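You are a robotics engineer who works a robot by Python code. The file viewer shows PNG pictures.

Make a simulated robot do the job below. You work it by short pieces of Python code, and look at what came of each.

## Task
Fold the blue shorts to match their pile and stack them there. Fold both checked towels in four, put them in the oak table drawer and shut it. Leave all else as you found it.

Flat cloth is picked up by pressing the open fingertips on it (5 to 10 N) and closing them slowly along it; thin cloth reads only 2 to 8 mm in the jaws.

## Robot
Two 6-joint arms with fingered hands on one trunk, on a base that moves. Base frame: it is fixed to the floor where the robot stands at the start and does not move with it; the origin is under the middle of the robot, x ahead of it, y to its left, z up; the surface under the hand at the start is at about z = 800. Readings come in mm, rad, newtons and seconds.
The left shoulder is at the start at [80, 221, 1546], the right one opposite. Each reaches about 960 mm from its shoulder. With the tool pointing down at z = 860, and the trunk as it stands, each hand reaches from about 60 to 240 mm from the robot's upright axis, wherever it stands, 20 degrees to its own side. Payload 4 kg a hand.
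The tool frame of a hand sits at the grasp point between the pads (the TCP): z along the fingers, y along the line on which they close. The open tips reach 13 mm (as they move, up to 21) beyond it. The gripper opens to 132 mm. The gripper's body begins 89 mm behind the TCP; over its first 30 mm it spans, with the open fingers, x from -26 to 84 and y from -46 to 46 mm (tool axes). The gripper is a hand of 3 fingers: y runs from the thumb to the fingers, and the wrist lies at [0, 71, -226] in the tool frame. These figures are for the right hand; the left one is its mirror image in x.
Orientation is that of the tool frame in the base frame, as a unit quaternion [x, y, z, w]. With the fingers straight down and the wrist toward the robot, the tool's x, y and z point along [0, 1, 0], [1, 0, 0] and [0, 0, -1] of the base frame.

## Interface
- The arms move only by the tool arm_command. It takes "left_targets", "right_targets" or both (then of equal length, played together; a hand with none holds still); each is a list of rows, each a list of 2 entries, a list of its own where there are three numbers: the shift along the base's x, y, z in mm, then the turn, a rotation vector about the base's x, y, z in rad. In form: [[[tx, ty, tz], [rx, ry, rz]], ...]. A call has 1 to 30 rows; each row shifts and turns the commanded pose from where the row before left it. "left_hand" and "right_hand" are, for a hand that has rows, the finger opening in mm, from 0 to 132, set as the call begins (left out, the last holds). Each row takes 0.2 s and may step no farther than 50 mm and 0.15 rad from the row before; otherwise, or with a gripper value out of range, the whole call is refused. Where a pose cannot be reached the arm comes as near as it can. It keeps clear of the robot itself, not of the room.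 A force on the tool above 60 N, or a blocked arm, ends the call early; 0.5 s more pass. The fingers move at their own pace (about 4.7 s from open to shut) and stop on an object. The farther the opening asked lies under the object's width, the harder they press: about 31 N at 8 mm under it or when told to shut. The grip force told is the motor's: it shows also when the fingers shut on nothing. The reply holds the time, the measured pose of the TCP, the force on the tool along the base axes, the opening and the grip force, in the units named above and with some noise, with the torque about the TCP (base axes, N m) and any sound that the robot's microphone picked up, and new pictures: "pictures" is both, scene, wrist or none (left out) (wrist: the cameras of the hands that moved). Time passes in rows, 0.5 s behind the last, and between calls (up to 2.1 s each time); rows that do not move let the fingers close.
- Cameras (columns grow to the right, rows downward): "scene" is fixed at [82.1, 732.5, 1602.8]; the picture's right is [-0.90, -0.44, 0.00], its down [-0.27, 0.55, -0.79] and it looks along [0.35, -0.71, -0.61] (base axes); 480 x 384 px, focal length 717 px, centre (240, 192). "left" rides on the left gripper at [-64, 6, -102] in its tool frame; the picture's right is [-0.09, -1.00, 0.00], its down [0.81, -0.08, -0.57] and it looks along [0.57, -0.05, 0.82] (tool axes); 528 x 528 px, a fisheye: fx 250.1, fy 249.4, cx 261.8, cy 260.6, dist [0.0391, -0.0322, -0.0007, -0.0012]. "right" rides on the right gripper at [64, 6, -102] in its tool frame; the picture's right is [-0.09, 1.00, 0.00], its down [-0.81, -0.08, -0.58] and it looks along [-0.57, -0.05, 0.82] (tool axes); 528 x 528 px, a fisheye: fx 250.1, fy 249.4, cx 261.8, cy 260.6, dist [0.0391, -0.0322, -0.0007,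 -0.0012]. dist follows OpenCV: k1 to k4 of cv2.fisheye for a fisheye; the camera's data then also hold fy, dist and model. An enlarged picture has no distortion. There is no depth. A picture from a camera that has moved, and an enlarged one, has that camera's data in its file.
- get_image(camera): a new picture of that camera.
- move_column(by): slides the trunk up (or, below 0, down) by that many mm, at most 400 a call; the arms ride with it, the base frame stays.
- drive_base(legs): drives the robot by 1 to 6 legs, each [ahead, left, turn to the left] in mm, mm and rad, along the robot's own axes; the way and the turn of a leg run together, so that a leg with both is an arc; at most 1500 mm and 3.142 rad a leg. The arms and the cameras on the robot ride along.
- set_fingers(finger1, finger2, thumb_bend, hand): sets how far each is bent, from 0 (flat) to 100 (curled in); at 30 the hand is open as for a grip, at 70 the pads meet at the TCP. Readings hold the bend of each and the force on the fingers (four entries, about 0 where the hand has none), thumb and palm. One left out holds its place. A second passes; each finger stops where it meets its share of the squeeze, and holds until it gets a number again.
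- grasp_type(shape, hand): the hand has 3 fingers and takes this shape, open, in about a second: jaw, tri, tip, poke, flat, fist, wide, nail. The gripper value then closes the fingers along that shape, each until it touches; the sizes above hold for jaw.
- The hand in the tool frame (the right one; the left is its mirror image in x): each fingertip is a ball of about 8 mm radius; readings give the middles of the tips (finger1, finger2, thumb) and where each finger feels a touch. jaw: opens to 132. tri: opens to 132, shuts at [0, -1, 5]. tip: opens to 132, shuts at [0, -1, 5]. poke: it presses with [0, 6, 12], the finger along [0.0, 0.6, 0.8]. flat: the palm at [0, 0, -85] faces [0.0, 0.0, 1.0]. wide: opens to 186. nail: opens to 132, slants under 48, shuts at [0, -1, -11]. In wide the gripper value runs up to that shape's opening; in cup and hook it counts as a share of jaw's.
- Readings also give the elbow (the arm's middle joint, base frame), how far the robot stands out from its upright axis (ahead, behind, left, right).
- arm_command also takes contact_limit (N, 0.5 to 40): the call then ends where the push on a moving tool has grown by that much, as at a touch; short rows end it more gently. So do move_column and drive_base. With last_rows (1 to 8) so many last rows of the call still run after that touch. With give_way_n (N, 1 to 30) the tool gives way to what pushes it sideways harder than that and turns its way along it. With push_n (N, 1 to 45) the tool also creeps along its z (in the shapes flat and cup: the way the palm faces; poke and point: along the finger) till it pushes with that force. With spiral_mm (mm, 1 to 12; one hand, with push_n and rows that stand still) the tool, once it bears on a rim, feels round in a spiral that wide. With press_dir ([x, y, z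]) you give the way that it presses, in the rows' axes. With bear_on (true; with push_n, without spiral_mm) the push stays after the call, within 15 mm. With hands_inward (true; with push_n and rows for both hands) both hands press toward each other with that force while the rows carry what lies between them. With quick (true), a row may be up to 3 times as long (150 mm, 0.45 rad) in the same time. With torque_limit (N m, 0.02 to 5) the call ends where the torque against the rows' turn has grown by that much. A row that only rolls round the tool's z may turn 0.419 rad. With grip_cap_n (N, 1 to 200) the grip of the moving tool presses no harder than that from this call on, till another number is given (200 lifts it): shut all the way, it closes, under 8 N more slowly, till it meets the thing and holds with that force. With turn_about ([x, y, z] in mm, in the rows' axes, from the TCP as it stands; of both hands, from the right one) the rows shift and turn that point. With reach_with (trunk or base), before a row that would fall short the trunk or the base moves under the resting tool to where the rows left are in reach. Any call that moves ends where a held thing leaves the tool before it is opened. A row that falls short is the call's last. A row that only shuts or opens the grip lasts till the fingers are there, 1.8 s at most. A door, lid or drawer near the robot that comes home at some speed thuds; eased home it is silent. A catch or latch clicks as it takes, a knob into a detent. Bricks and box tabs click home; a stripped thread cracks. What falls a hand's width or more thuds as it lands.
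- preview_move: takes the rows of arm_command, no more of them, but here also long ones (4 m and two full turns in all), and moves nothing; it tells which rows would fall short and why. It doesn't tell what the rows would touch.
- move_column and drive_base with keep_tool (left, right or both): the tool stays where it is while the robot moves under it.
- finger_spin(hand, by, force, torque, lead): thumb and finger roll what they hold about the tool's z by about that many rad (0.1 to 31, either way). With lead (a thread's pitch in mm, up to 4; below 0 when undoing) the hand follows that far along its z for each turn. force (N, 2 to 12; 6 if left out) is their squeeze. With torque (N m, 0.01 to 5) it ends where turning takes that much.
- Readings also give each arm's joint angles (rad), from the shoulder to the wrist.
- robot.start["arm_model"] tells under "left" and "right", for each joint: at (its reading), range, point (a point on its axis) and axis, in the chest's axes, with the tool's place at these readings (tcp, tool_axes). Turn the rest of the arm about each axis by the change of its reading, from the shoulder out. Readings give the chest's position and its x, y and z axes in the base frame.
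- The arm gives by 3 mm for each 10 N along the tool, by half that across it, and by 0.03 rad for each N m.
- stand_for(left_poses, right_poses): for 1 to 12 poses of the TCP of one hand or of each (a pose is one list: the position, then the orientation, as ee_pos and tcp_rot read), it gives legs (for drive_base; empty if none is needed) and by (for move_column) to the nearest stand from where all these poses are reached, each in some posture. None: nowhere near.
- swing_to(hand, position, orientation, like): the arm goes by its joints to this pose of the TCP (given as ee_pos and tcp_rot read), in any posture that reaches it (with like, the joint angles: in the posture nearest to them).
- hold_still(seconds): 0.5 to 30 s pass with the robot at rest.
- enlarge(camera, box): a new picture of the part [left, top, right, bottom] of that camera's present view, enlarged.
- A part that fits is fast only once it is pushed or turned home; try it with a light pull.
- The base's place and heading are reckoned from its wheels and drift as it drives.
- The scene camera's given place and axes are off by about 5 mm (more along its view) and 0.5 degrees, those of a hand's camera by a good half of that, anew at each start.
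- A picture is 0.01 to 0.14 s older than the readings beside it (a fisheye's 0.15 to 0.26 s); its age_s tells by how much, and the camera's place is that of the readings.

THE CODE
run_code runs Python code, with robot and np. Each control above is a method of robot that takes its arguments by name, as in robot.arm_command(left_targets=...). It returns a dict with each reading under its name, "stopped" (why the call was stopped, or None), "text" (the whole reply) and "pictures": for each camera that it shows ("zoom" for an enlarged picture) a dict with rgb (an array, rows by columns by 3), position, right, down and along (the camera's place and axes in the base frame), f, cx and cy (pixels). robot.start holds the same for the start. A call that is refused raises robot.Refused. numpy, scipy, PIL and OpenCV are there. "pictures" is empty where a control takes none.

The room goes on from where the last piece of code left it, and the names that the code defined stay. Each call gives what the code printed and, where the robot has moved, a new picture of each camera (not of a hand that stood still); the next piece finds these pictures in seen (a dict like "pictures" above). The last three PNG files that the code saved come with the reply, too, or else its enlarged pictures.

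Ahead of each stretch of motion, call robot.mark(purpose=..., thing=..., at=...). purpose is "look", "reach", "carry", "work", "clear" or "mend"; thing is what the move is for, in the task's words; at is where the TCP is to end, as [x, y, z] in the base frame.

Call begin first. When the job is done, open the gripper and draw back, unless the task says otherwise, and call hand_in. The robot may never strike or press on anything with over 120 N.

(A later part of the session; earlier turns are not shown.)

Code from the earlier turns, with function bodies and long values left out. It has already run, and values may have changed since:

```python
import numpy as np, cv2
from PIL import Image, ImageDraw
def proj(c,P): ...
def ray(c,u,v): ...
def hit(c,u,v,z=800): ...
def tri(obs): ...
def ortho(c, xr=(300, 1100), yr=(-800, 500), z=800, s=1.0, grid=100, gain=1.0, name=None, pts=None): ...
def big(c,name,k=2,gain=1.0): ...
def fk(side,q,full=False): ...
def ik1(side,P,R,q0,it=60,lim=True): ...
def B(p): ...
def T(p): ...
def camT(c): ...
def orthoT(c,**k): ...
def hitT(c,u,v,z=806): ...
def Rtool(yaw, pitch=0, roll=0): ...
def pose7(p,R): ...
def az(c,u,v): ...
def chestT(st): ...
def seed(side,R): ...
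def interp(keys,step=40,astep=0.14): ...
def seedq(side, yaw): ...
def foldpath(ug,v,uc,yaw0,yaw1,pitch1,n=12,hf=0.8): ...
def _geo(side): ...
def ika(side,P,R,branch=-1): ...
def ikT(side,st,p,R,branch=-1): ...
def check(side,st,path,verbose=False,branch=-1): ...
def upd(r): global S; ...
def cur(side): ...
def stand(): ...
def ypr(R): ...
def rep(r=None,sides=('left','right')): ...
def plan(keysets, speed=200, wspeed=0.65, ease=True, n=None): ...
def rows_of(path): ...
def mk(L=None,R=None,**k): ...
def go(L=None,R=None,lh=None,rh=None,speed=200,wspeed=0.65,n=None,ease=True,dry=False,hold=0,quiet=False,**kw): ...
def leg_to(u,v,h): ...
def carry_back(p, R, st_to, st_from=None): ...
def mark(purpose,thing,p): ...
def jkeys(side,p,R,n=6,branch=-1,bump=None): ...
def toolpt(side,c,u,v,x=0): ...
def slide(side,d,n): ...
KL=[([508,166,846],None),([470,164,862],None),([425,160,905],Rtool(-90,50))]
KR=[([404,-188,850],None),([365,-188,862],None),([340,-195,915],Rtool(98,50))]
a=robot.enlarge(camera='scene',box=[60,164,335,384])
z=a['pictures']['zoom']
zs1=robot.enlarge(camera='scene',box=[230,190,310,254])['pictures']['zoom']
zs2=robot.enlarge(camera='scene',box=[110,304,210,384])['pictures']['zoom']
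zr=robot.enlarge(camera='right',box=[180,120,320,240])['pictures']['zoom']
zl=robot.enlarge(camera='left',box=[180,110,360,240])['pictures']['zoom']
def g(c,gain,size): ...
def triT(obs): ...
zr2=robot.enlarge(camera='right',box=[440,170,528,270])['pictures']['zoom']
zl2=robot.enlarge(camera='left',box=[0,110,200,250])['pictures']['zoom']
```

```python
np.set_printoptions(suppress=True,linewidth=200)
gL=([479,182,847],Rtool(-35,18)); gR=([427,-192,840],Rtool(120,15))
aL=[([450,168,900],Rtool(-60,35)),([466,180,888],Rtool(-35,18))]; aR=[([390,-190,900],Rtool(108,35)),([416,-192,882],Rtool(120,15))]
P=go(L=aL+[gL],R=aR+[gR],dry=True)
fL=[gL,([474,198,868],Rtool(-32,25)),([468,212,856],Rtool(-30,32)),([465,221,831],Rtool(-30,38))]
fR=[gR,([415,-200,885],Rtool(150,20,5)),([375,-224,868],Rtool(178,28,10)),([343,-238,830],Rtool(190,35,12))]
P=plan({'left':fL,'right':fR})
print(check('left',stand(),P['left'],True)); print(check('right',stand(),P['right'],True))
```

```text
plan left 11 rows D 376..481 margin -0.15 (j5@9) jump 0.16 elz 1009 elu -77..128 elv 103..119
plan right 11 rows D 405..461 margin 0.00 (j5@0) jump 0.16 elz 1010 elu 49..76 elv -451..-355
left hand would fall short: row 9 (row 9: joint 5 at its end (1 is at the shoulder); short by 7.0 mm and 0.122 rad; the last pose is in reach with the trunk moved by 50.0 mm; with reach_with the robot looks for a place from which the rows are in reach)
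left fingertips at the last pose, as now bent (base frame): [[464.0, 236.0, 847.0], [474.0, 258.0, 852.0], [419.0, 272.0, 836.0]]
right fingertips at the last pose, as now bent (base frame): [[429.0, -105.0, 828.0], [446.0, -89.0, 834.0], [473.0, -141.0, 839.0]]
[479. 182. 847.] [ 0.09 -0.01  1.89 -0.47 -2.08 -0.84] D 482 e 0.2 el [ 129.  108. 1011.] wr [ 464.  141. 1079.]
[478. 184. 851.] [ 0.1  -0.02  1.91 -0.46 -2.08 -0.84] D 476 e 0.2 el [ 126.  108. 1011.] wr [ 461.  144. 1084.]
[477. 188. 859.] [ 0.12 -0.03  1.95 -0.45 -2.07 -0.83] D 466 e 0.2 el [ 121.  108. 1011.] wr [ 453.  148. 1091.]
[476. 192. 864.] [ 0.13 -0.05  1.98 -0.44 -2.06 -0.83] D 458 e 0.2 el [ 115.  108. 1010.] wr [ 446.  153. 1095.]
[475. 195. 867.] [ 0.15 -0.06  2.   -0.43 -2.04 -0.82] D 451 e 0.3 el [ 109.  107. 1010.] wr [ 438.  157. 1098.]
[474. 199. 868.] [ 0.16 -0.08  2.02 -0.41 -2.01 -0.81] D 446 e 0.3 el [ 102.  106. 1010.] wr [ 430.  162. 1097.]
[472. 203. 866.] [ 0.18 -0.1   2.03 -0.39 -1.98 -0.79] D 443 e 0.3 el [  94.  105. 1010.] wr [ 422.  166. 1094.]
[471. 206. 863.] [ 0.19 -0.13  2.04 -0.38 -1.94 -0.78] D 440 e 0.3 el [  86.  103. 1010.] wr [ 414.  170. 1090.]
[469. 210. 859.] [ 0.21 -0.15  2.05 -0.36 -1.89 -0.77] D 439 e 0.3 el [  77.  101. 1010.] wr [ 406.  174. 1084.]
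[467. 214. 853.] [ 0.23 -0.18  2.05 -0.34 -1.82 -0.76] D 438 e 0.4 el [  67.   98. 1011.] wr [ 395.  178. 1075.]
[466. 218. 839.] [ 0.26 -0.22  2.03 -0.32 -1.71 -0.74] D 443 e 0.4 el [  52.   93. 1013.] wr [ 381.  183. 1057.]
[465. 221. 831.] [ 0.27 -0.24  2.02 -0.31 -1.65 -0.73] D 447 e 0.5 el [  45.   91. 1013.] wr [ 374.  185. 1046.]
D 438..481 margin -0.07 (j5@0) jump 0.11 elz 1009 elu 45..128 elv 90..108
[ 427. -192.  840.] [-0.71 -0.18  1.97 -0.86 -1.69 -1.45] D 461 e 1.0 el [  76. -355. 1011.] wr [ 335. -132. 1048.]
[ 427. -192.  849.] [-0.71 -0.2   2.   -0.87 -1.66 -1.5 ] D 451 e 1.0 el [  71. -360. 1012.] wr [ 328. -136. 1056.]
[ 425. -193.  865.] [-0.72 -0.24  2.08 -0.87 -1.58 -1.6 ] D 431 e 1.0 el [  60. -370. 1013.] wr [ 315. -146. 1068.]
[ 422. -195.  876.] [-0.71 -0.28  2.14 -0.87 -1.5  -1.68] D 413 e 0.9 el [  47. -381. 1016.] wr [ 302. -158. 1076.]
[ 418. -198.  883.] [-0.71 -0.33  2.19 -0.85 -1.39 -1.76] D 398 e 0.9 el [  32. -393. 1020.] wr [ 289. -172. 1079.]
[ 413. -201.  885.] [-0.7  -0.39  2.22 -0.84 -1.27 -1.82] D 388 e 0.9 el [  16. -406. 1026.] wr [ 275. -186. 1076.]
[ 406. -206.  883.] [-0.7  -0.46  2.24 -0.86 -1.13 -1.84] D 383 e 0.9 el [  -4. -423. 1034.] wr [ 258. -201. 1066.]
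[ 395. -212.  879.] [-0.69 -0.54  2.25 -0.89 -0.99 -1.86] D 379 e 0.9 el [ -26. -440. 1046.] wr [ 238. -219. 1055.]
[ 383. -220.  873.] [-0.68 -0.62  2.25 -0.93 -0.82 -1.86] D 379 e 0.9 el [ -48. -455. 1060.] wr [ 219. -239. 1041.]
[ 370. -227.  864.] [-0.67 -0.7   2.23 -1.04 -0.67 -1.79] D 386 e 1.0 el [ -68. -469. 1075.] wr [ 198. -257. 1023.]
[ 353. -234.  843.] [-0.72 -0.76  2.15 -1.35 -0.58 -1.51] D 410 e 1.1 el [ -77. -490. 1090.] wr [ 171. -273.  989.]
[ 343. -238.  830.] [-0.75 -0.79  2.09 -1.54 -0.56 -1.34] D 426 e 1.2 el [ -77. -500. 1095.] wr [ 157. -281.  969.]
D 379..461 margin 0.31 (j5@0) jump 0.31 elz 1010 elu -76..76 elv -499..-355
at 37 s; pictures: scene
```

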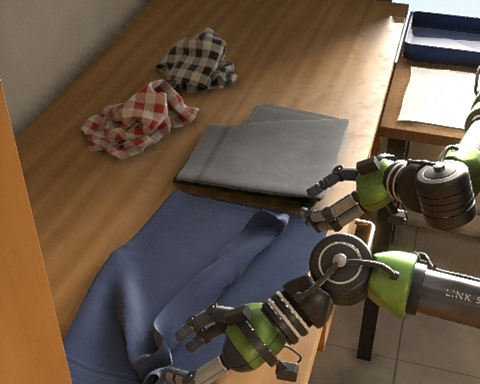

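```python
gL=([478,183,846],Rtool(-38,33,-6))
aL=[([452,168,898],Rtool(-62,44)),([470,181,886],Rtool(-40,36,-5))]
P=go(L=aL+[gL],R=aR+[gR],dry=True)
mark('mend','blue shorts, turn out the folded-back edge',gR[0])
r=go(L=aL+[gL],R=aR+[gR],speed=120)
a=robot.enlarge(camera='scene',box=[100,164,375,384]); z=a['pictures']['zoom']; big(z,'z1.png',2,1.5)
big(robot.enlarge(camera='left',box=[170,140,370,340])['pictures']['zoom'],'l.png',1,1.7);big(robot.enlarge(camera='right',box=[160,140,360,340])['pictures']['zoom'],'r.png',1,2.0)
```

```text
plan left 10 rows D 377..445 margin 0.19 (j5@9) jump 0.13 elz 1010 elu -77..68 elv 97..118
plan right 10 rows D 405..461 margin 0.00 (j5@0) jump 0.18 elz 1010 elu 49..76 elv -451..-355
every row is in reach
left fingertips at the last pose, as now bent (base frame): [[461.0, 237.0, 853.0], [470.0, 258.0, 859.0], [423.0, 273.0, 828.0]]
right fingertips at the last pose, as now bent (base frame): [[429.0, -105.0, 828.0], [446.0, -90.0, 833.0], [472.0, -141.0, 839.0]]
plan left 11 rows D 377..445 margin 0.18 (j5@9) jump 0.12 elz 1010 elu -77..68 elv 97..118
plan right 11 rows D 405..461 margin 0.00 (j5@0) jump 0.17 elz 1010 elu 49..76 elv -451..-355
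  | left joints allow a turn about the tool's z of: [1.92, -0.698]
  | right joints allow a turn about the tool's z of: [0.524, -1.396]
left [478.5 183.7 845.9] [-40.8  33.   -6. ] F [-0.2 -0.5  0.2] gap 40.5 grip 0.2 ff [0.1, 0.0, 0.1, 0.0, 0.0, 0.1] q [ 0.18 -0.18  2.03 -0.31 -1.79 -0.81]
right [ 427.5 -192.1  839.1] [119.2  14.6  -0.2] F [-0.8 -0.6  0.6] gap 40.5 grip 0.1 ff [0.0, 0.0, 0.0, 0.0, 0.0, 0.0] q [-0.71 -0.17  1.96 -0.86 -1.7  -1.46]
stand [  17.6 -115.     0.3 1386.6] t 40.0
at 40 s; pictures: scene, right, left, z1.png, l.png, r.png
```

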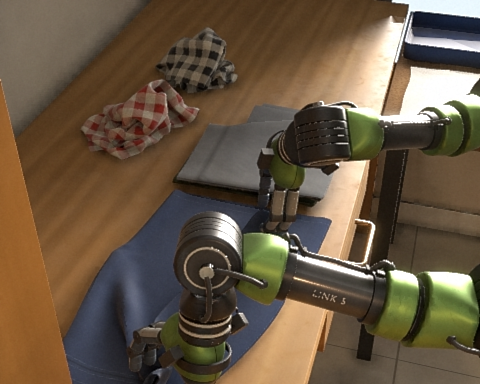

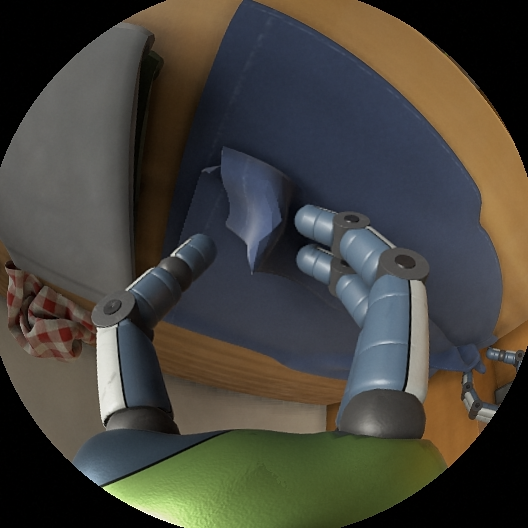

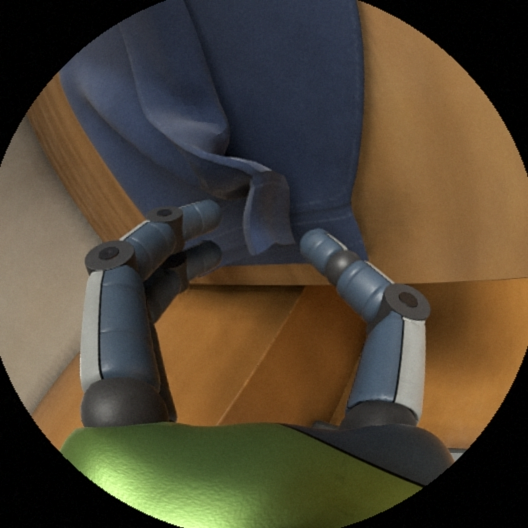

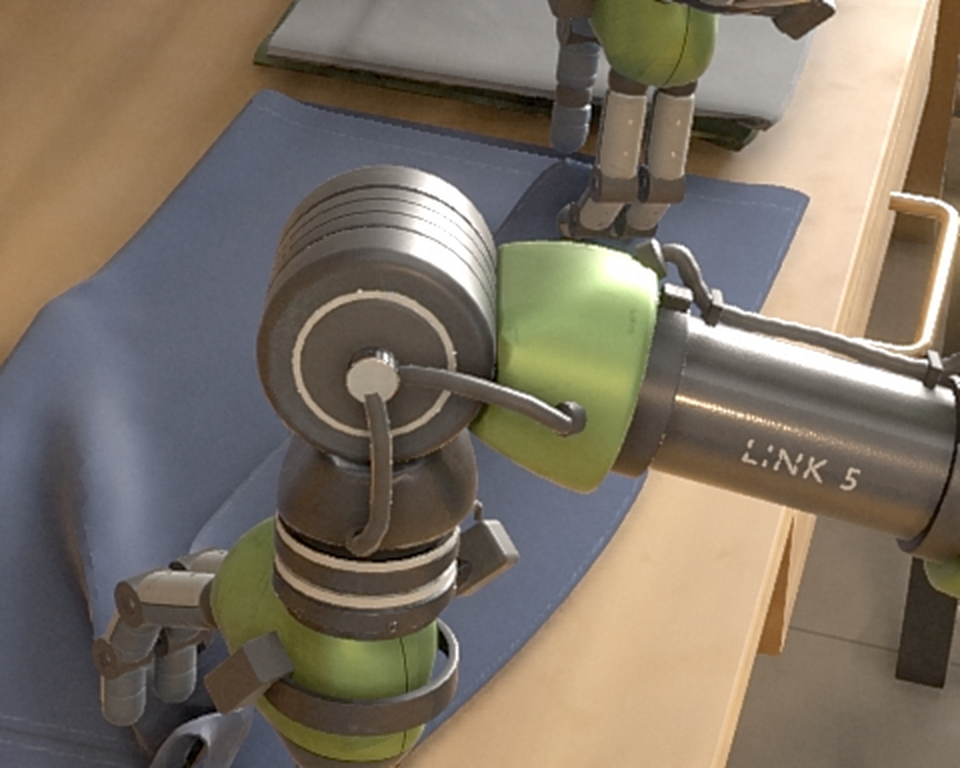

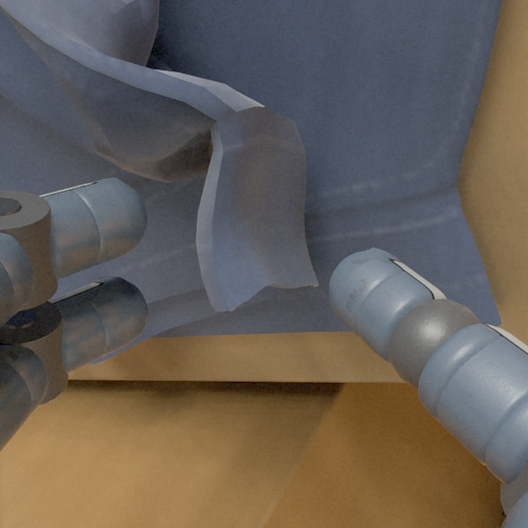

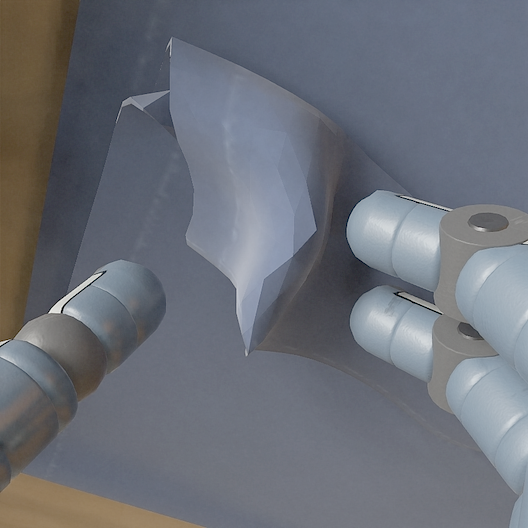

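```python
zlb=robot.enlarge(camera='left',box=[170,140,370,340])['pictures']['zoom']; zrb=robot.enlarge(camera='right',box=[160,140,360,340])['pictures']['zoom']
for side,obs in [('left',[(zlb,229,310),(zl,316,406)]),('left',[(zlb,216,122),(zl,220,332)]),('left',[(zlb,317,286),(zl,408,269)]),('right',[(zrb,247,355),(zr,297,404)]),('right',[(zrb,316,230),(zr,304,330)])]:
    p,res=triT(obs); c,R=cur(side); print(side,p,res,'tool',np.round(R.T@(p-c),1))
```

```text
left [468.8 181.5 858.3] [1.2 1.2] tool [ -3.8   0.9 -15.4]
left [461.9 155.3 844.8] [3.4 3.4] tool [-32.1   4.7  -5.6]
left [485.  206.2 816.3] [1.1 1.1] tool [ 14.3 -23.   26.3]
right [ 438.4 -191.3  846.9] [0.1 0.1] tool [-11.3  -5.6  -4.8]
right [ 409.9 -190.4  835.6] [0.2 0.2] tool [14.6 10.4 -1.1]
at 40 s; pictures: 119_zoom.png, 120_zoom.png
```

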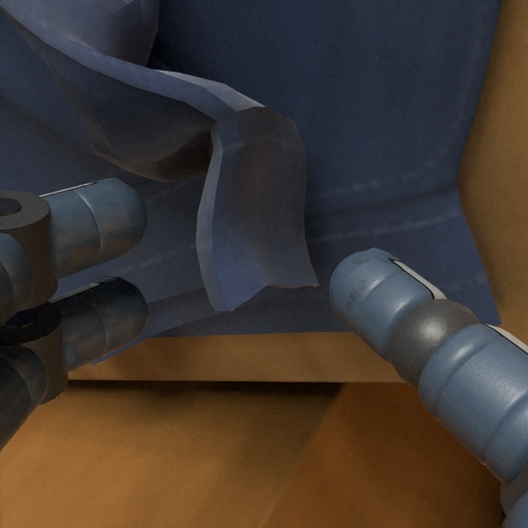

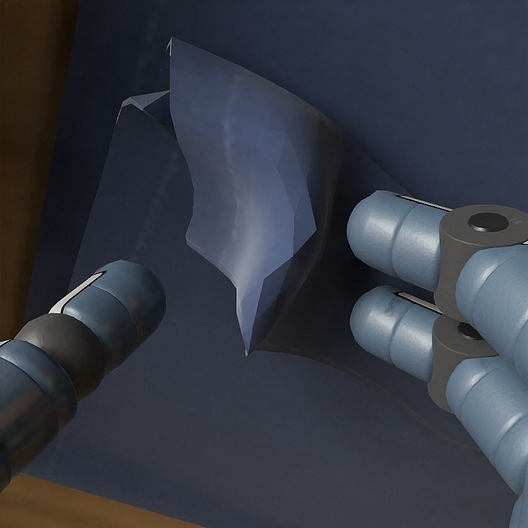

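```python
pl,Rl=cur('left'); pr,Rr=cur('right')
r=go(L=[(pl+Rl@[-6,0,1],None)],R=[(pr+Rr@[-3,-2,6],None)],lh=0,rh=0,n=3,ease=False,hold=7)
big(robot.enlarge(camera='left',box=[170,140,370,340])['pictures']['zoom'],'l.png',1,1.7);big(robot.enlarge(camera='right',box=[160,140,360,340])['pictures']['zoom'],'r.png',1,2.0)
KL=[([474,196,872],Rtool(-34,34,-5)),([468,208,868],Rtool(-32,36,-6))]
KR=[([412,-202,890],Rtool(155,20,5)),([378,-224,878],Rtool(182,28,10))]
r=go(L=KL,R=KR,speed=120)
a=robot.enlarge(camera='scene',box=[80,164,355,384]); z=a['pictures']['zoom']; big(z,'z1.png',2,1.5)
```

```text
plan left 10 rows D 445..445 margin 0.22 (j5@0) jump 0.01 elz 1010 elu 65..69 elv 99..100
plan right 10 rows D 462..468 margin 0.31 (j5@0) jump 0.01 elz 1010 elu 77..79 elv -354..-352
  | left joints allow a turn about the tool's z of: [1.92, -0.698]
  | right joints allow a turn about the tool's z of: [0.524, -1.396]
left [476.5 178.9 843.4] [-40.9  33.1  -6. ] F [ 0.  -0.3 -0.3] gap 0.0 grip 30.9 ff [0.0, 0.0, 0.0, 0.0, 0.0, 0.0] q [ 0.17 -0.18  2.03 -0.31 -1.79 -0.79]
right [ 432.6 -192.3  834.5] [119.1  14.7  -0.1] F [0.2 0.3 1. ] gap 0.0 grip 30.8 ff [0.0, 0.0, 0.1, 0.1, 0.1, 0.0] q [-0.7  -0.17  1.94 -0.86 -1.68 -1.45]
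stand [  17.6 -115.     0.3 1386.6] t 42.6
plan left 10 rows D 423..445 margin 0.14 (j5@5) jump 0.02 elz 1010 elu 63..71 elv 95..99
plan right 10 rows D 369..468 margin 0.29 (j3@8) jump 0.17 elz 1010 elu -68..79 elv -456..-352
  | left joints allow a turn about the tool's z of: [1.571, -0.524]
  | right joints allow a turn about the tool's z of: [1.92, -0.175]
left [467.4 206.3 867.9] [-34.6  36.1  -5.8] F [-1.  -4.9 -0.5] gap 0.0 grip 31.3 ff [0.1, 0.0, 0.1, 0.0, 0.0, 0.0] q [ 0.29 -0.19  2.1  -0.24 -1.82 -0.8 ]
right [ 378.3 -222.6  878.5] [177.   28.5  10.7] F [0.8 5.  1.3] gap 0.0 grip 31.6 ff [0.0, 0.1, 0.1, 0.0, 0.1, 0.0] q [-0.62 -0.68  2.27 -0.88 -0.64 -1.98]
stand [  17.6 -115.     0.4 1386.6] t 45.4
at 46 s; pictures: scene, right, left, l.png, r.png, z1.png
```

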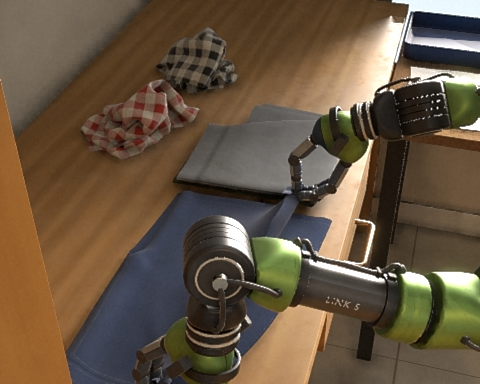

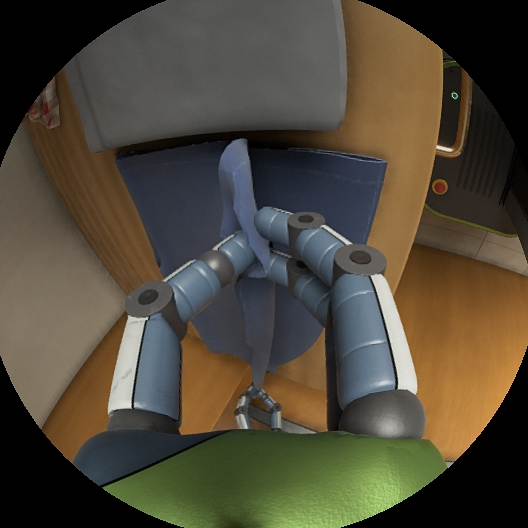

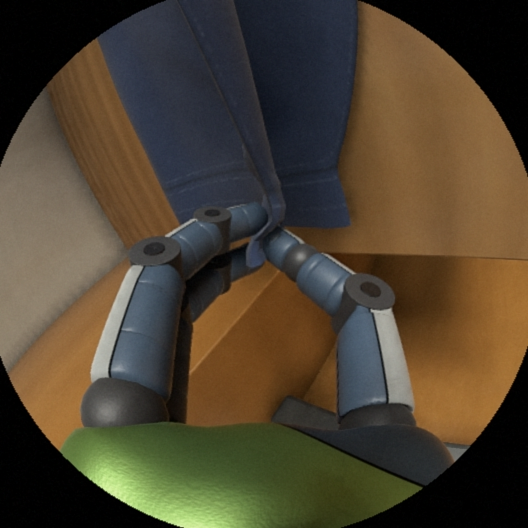

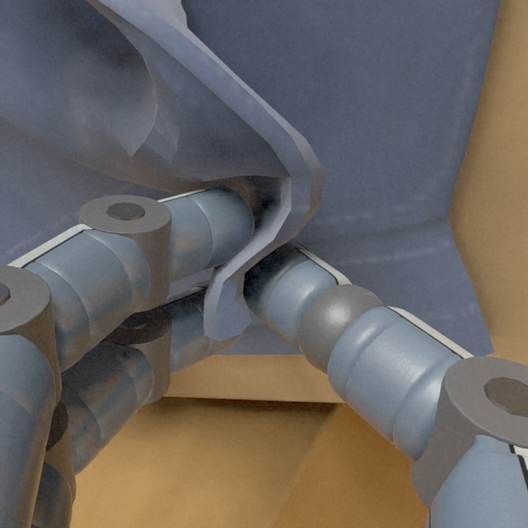

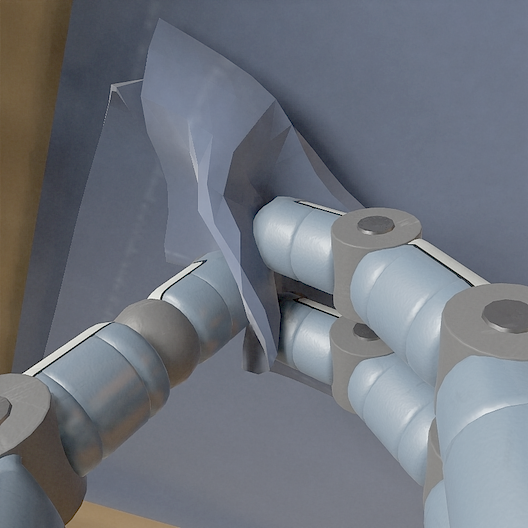

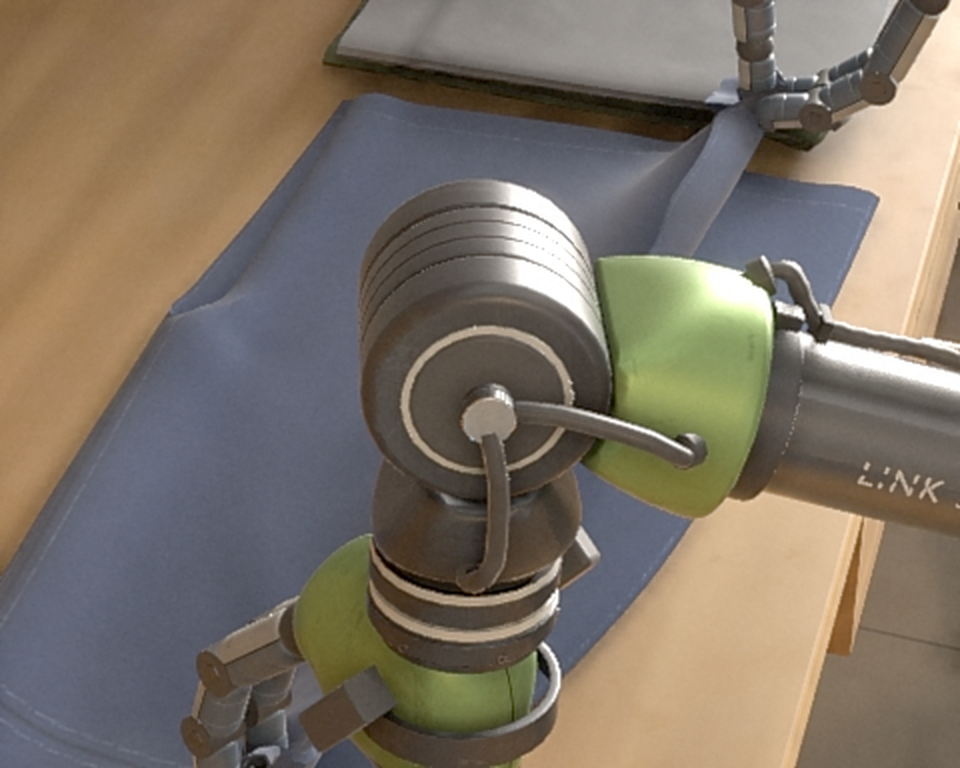

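```python
big(robot.enlarge(camera='left',box=[120,0,380,260])['pictures']['zoom'],'l.png',2,1.7);big(robot.enlarge(camera='right',box=[130,120,400,420])['pictures']['zoom'],'r.png',2,2.0)
orthoT(z,xr=(280,750),yr=(-320,260),z=806,s=1.8,name='o1.png',gain=1.5,grid=50)
```

```text
at 46 s; pictures: l.png, r.png, o1.png
```

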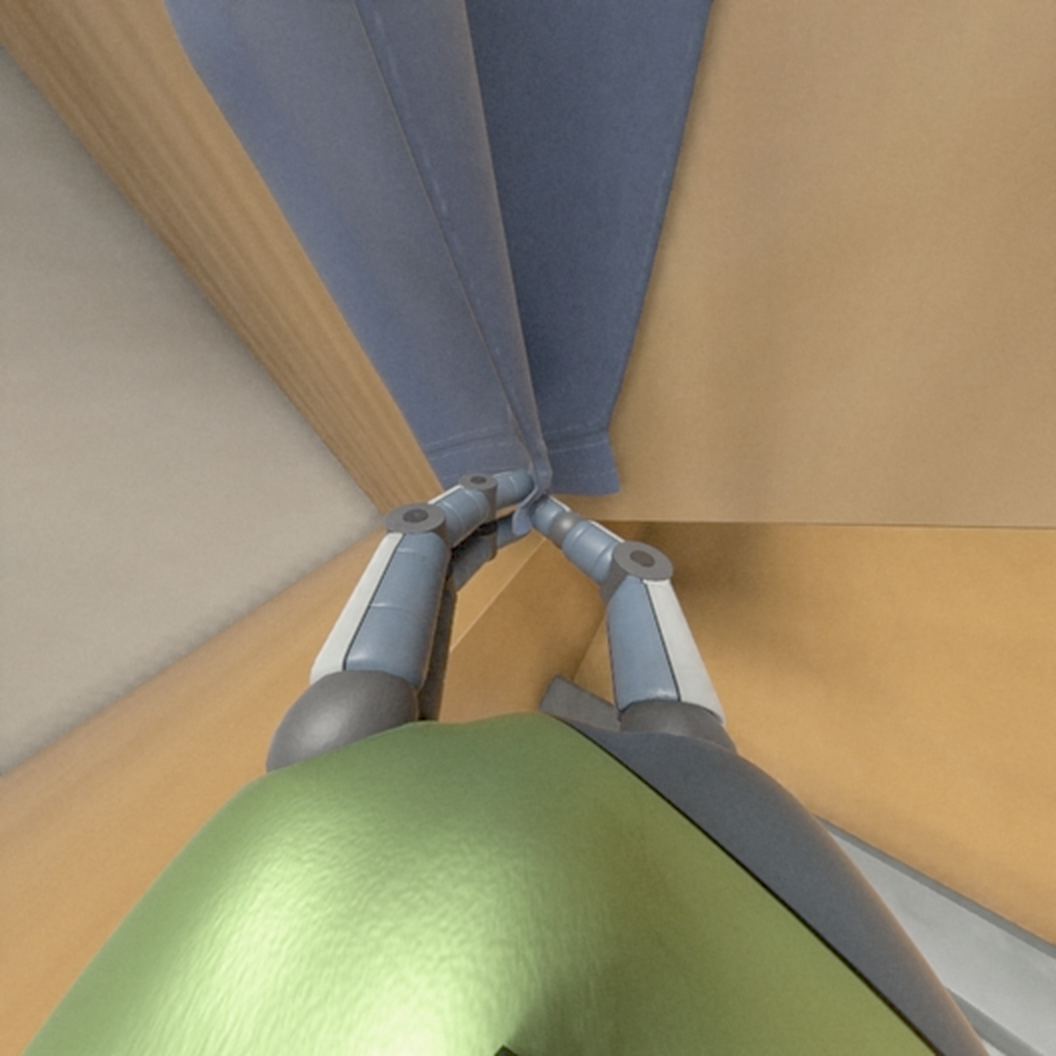

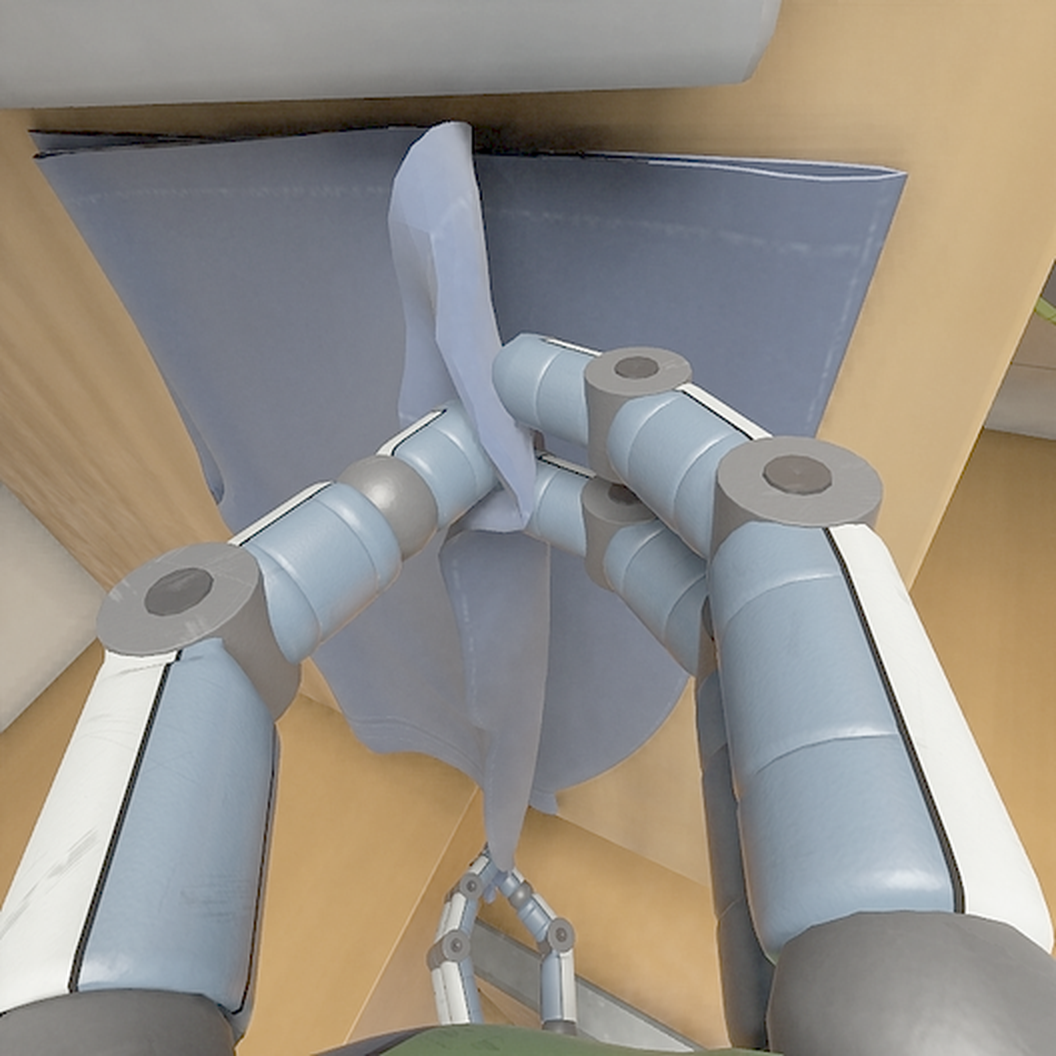

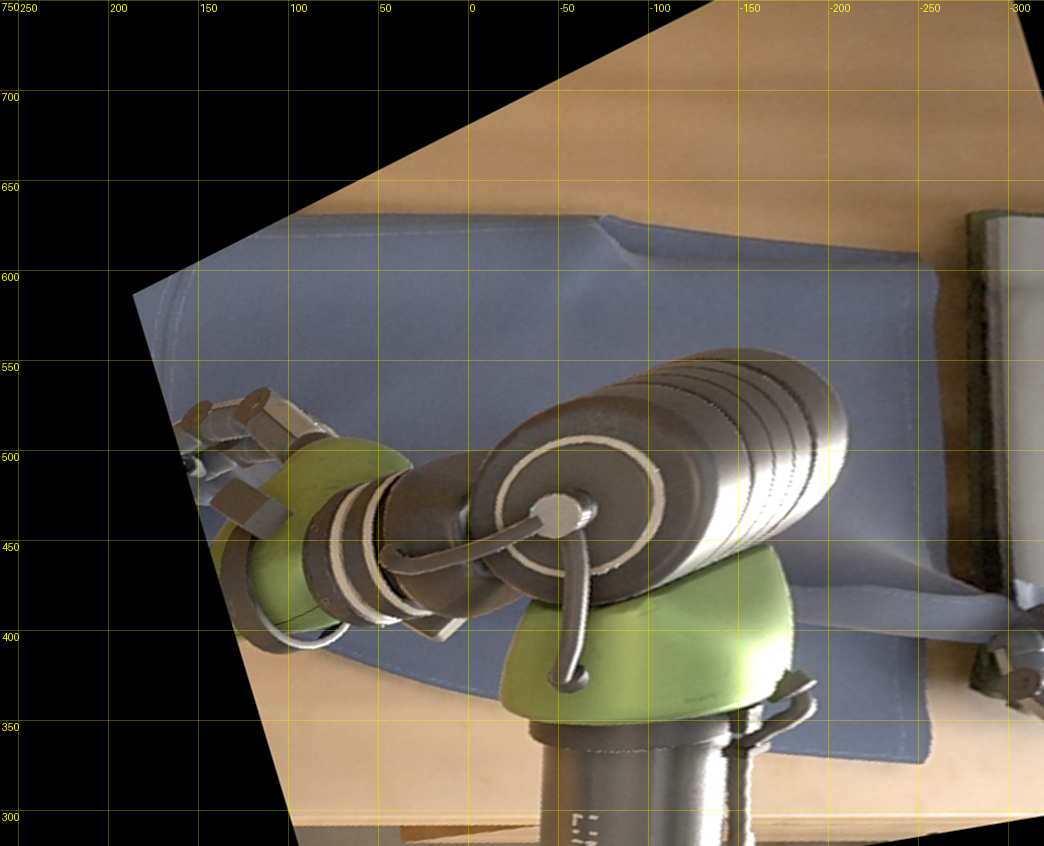

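```python
KL=[([464,205,850],Rtool(-25,44,-6)),([463,206,834],Rtool(-20,50,-6))]
KR=[([366,-212,856],Rtool(182,38,6)),([352,-209,834],Rtool(180,46,4))]
r=go(L=KL,R=KR,speed=100)
big(robot.enlarge(camera='left',box=[120,0,380,260])['pictures']['zoom'],'l.png',2,1.7);big(robot.enlarge(camera='right',box=[130,120,400,420])['pictures']['zoom'],'r.png',2,2.0)
a=robot.enlarge(camera='scene',box=[80,164,355,384]); z=a['pictures']['zoom']; big(z,'z1.png',2,1.5)
```

```text
plan left 4 rows D 423..438 margin 0.19 (j5@0) jump 0.12 elz 1011 elu 14..62 elv 72..95
plan right 4 rows D 372..465 margin 0.29 (j3@0) jump 0.30 elz 1063 elu -69..30 elv -519..-455
  | left joints allow a turn about the tool's z of: [1.396, -2.967]
  | right joints allow a turn about the tool's z of: [5.061, -1.047]
left [462.9 206.6 835. ] [-23.4  50.6  -6. ] F [-1.8 -1.9  0.8] gap 0.0 grip 31.4 ff [0.1, 0.0, 0.0, 0.1, 0.0, 0.0] q [ 0.39 -0.34  2.05 -0.03 -1.48 -0.63]
right [ 351.3 -210.6  833.5] [175.8  45.8   3.4] F [0.3 1.7 1.1] gap 0.0 grip 31.2 ff [0.0, 0.0, 0.0, 0.1, 0.1, 0.0] q [-1.23 -0.64  1.96 -1.58 -1.23 -1.26]
stand [  17.6 -115.     0.3 1386.6] t 47.0
at 47 s; pictures: scene, right, left, l.png, r.png, z1.png
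```

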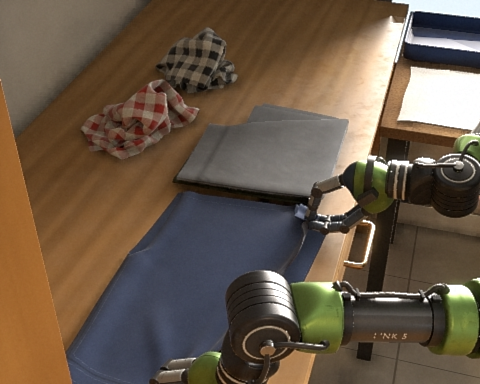

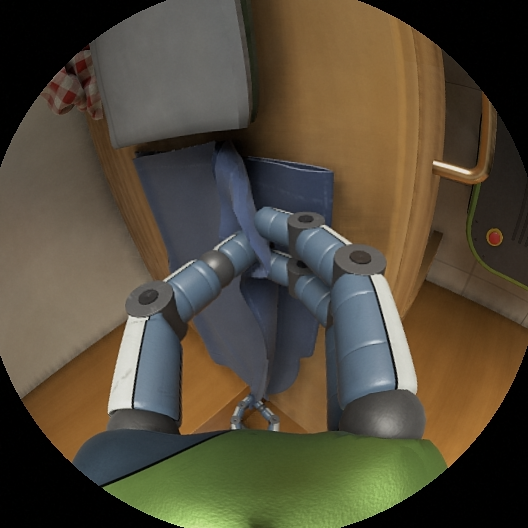

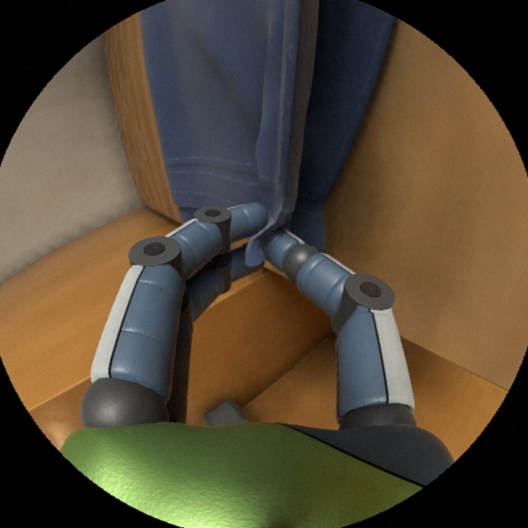

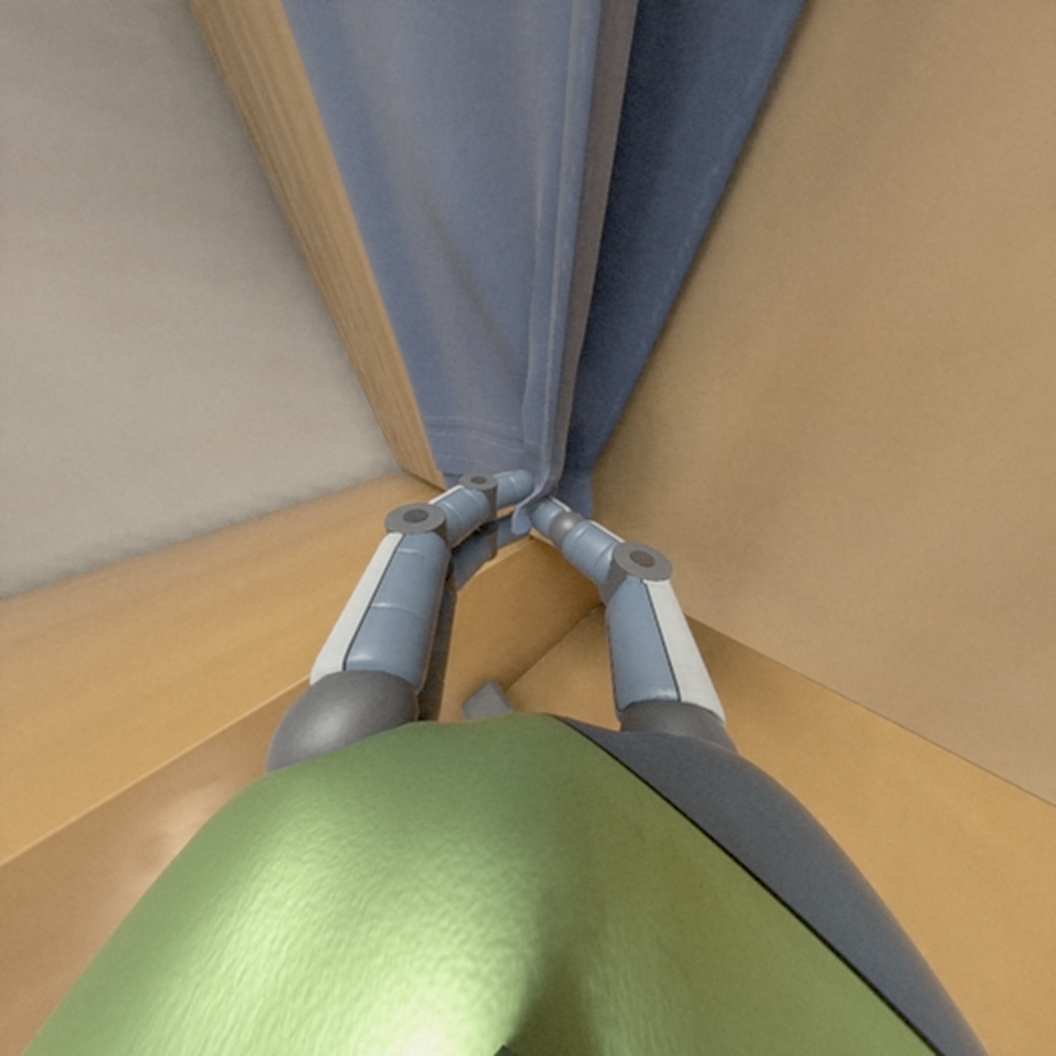

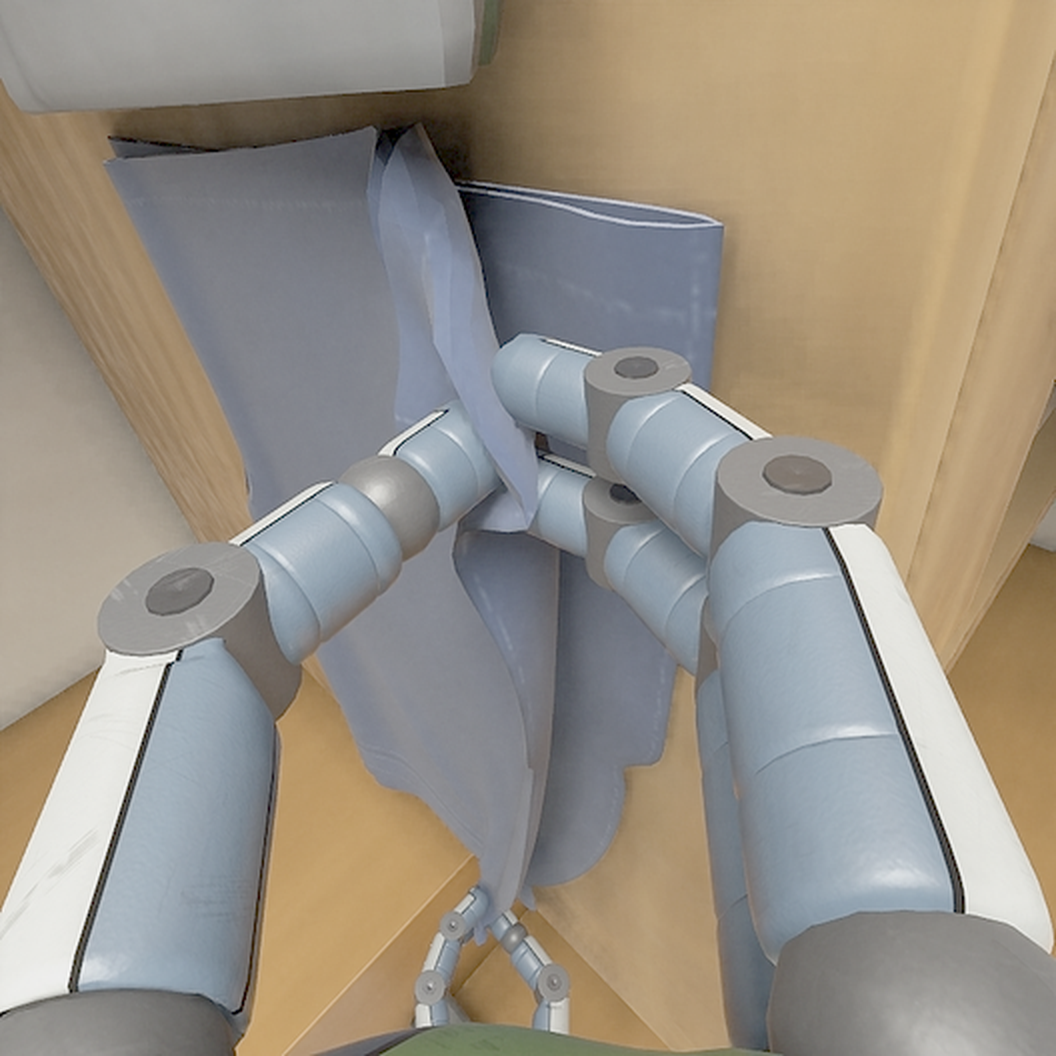

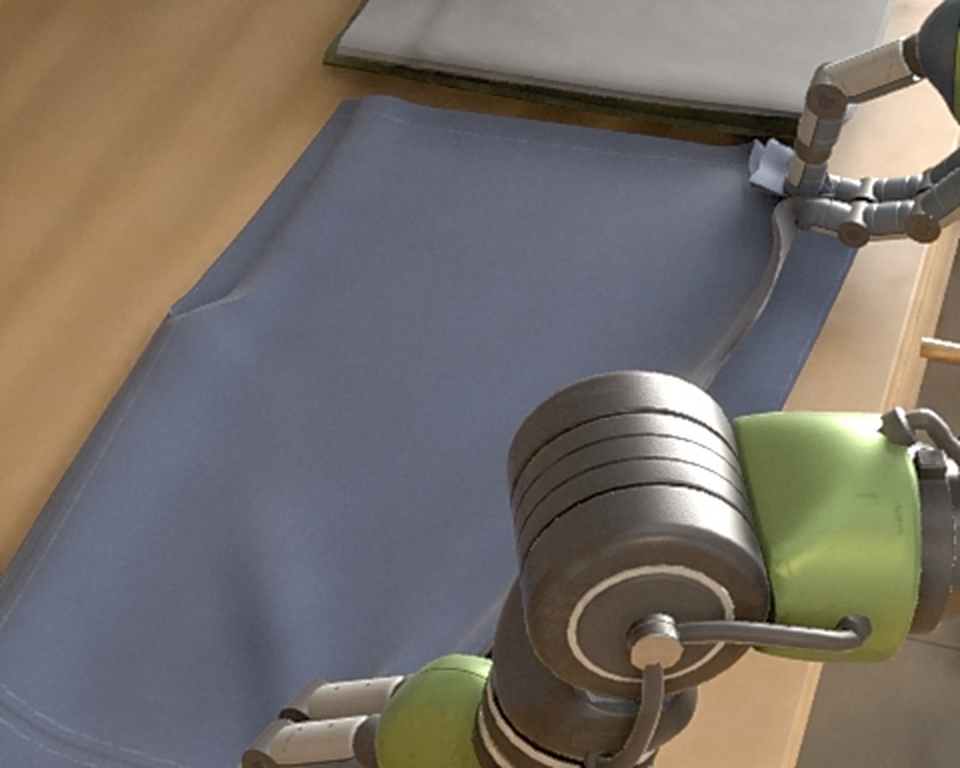

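```python
r=go(L=[([458,207,836],None)],R=[([339,-212,832],Rtool(180,52,4))],speed=60,quiet=True)
mark('clear','blue shorts',[300,-215,880])
r=go(L=[([454,207,840],None)],R=[([335,-212,835],None)],lh=26,rh=26,n=4,ease=False,quiet=True)
r=go(L=[([428,204,850],None),([405,190,900],Rtool(-30,44,-5))],R=[([308,-212,846],None),([310,-225,905],Rtool(178,40,4))],speed=120)
a=robot.enlarge(camera='scene',box=[80,164,355,384]); z=a['pictures']['zoom']; big(z,'z1.png',2,1.5)
big(robot.get_image(camera='left')['pictures']['left'],'l.png',2,1.6);big(robot.get_image(camera='right')['pictures']['right'],'r.png',2,2.0)
```

```text
| left joints allow a turn about the tool's z of: [0.349, -2.793]
  | right joints allow a turn about the tool's z of: [4.887, -1.222]
left [458.1 206.9 835.9] [-23.4  50.4  -5.9] F [-1.2 -2.4  0. ] gap 0.0 grip 31.5 ff [0.1, 0.0, 0.1, 0.0, 0.0, 0.0] q [ 0.4  -0.35  2.06 -0.03 -1.48 -0.64]
right [ 339.4 -211.4  832.4] [174.4  52.2   4.3] F [0.4 3.  0.1] gap 0.0 grip 31.8 ff [0.0, 0.0, 0.0, 0.0, 0.1, 0.1] q [-1.4  -0.63  1.87 -1.66 -1.43 -1.16]
stand [  17.6 -115.     0.3 1386.6] t 48.3
  | left joints allow a turn about the tool's z of: [0.349, -2.793]
  | right joints allow a turn about the tool's z of: [6.283, -2.443]
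left [454.1 207.2 839.2] [-23.4  50.4  -5.9] F [ 0.1 -0.5  0.2] gap 27.9 grip 0.0 ff [0.0, 0.0, 0.0, 0.0, 0.1, 0.0] q [ 0.41 -0.36  2.08 -0.02 -1.49 -0.65]
right [ 334.9 -212.6  834.6] [174.4  52.1   3.8] F [-0.4  0.1  0.4] gap 27.2 grip 0.1 ff [0.0, 0.1, 0.0, 0.0, 0.1, 0.1] q [-1.44 -0.64  1.88 -1.64 -1.46 -1.17]
stand [  17.6 -115.     0.3 1386.6] t 49.9
plan left 5 rows D 348..429 margin 0.22 (j3@5) jump 0.08 elz 1022 elu -26..7 elv 53..67
plan right 5 rows D 370..484 margin 0.23 (j1@2) jump 0.14 elz 1063 elu 66..111 elv -568..-527
  | left hand out of reach, approached as far as the arm can: row 2 (row 2: the arm would meet the robot's body; short by 9.0 mm and 0.0 rad)
  | left joints allow a turn about the tool's z of: [0.0, -2.269]
  | right joints allow a turn about the tool's z of: [0.873, -1.222]
left [433.4 204.5 848.3] [-24.3  50.2  -6.1] F [-1.1  0.2 -0.9] gap 27.5 grip 0.0 ff [0.0, 0.0, 0.1, 0.0, 0.0, 0.1] q [ 0.43 -0.41  2.14 -0.03 -1.5  -0.68]
right [ 308.1 -213.   848.8] [174.4  51.5   4. ] F [-0.2  0.3  0.1] gap 26.9 grip 0.0 ff [0.0, 0.2, 0.0, 0.0, 0.0, 0.0] q [-1.65 -0.66  1.94 -1.57 -1.66 -1.21]
stand [  17.6 -115.     0.3 1386.6] t 50.8
at 51 s; pictures: scene, right, left, z1.png, l.png, r.png
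```

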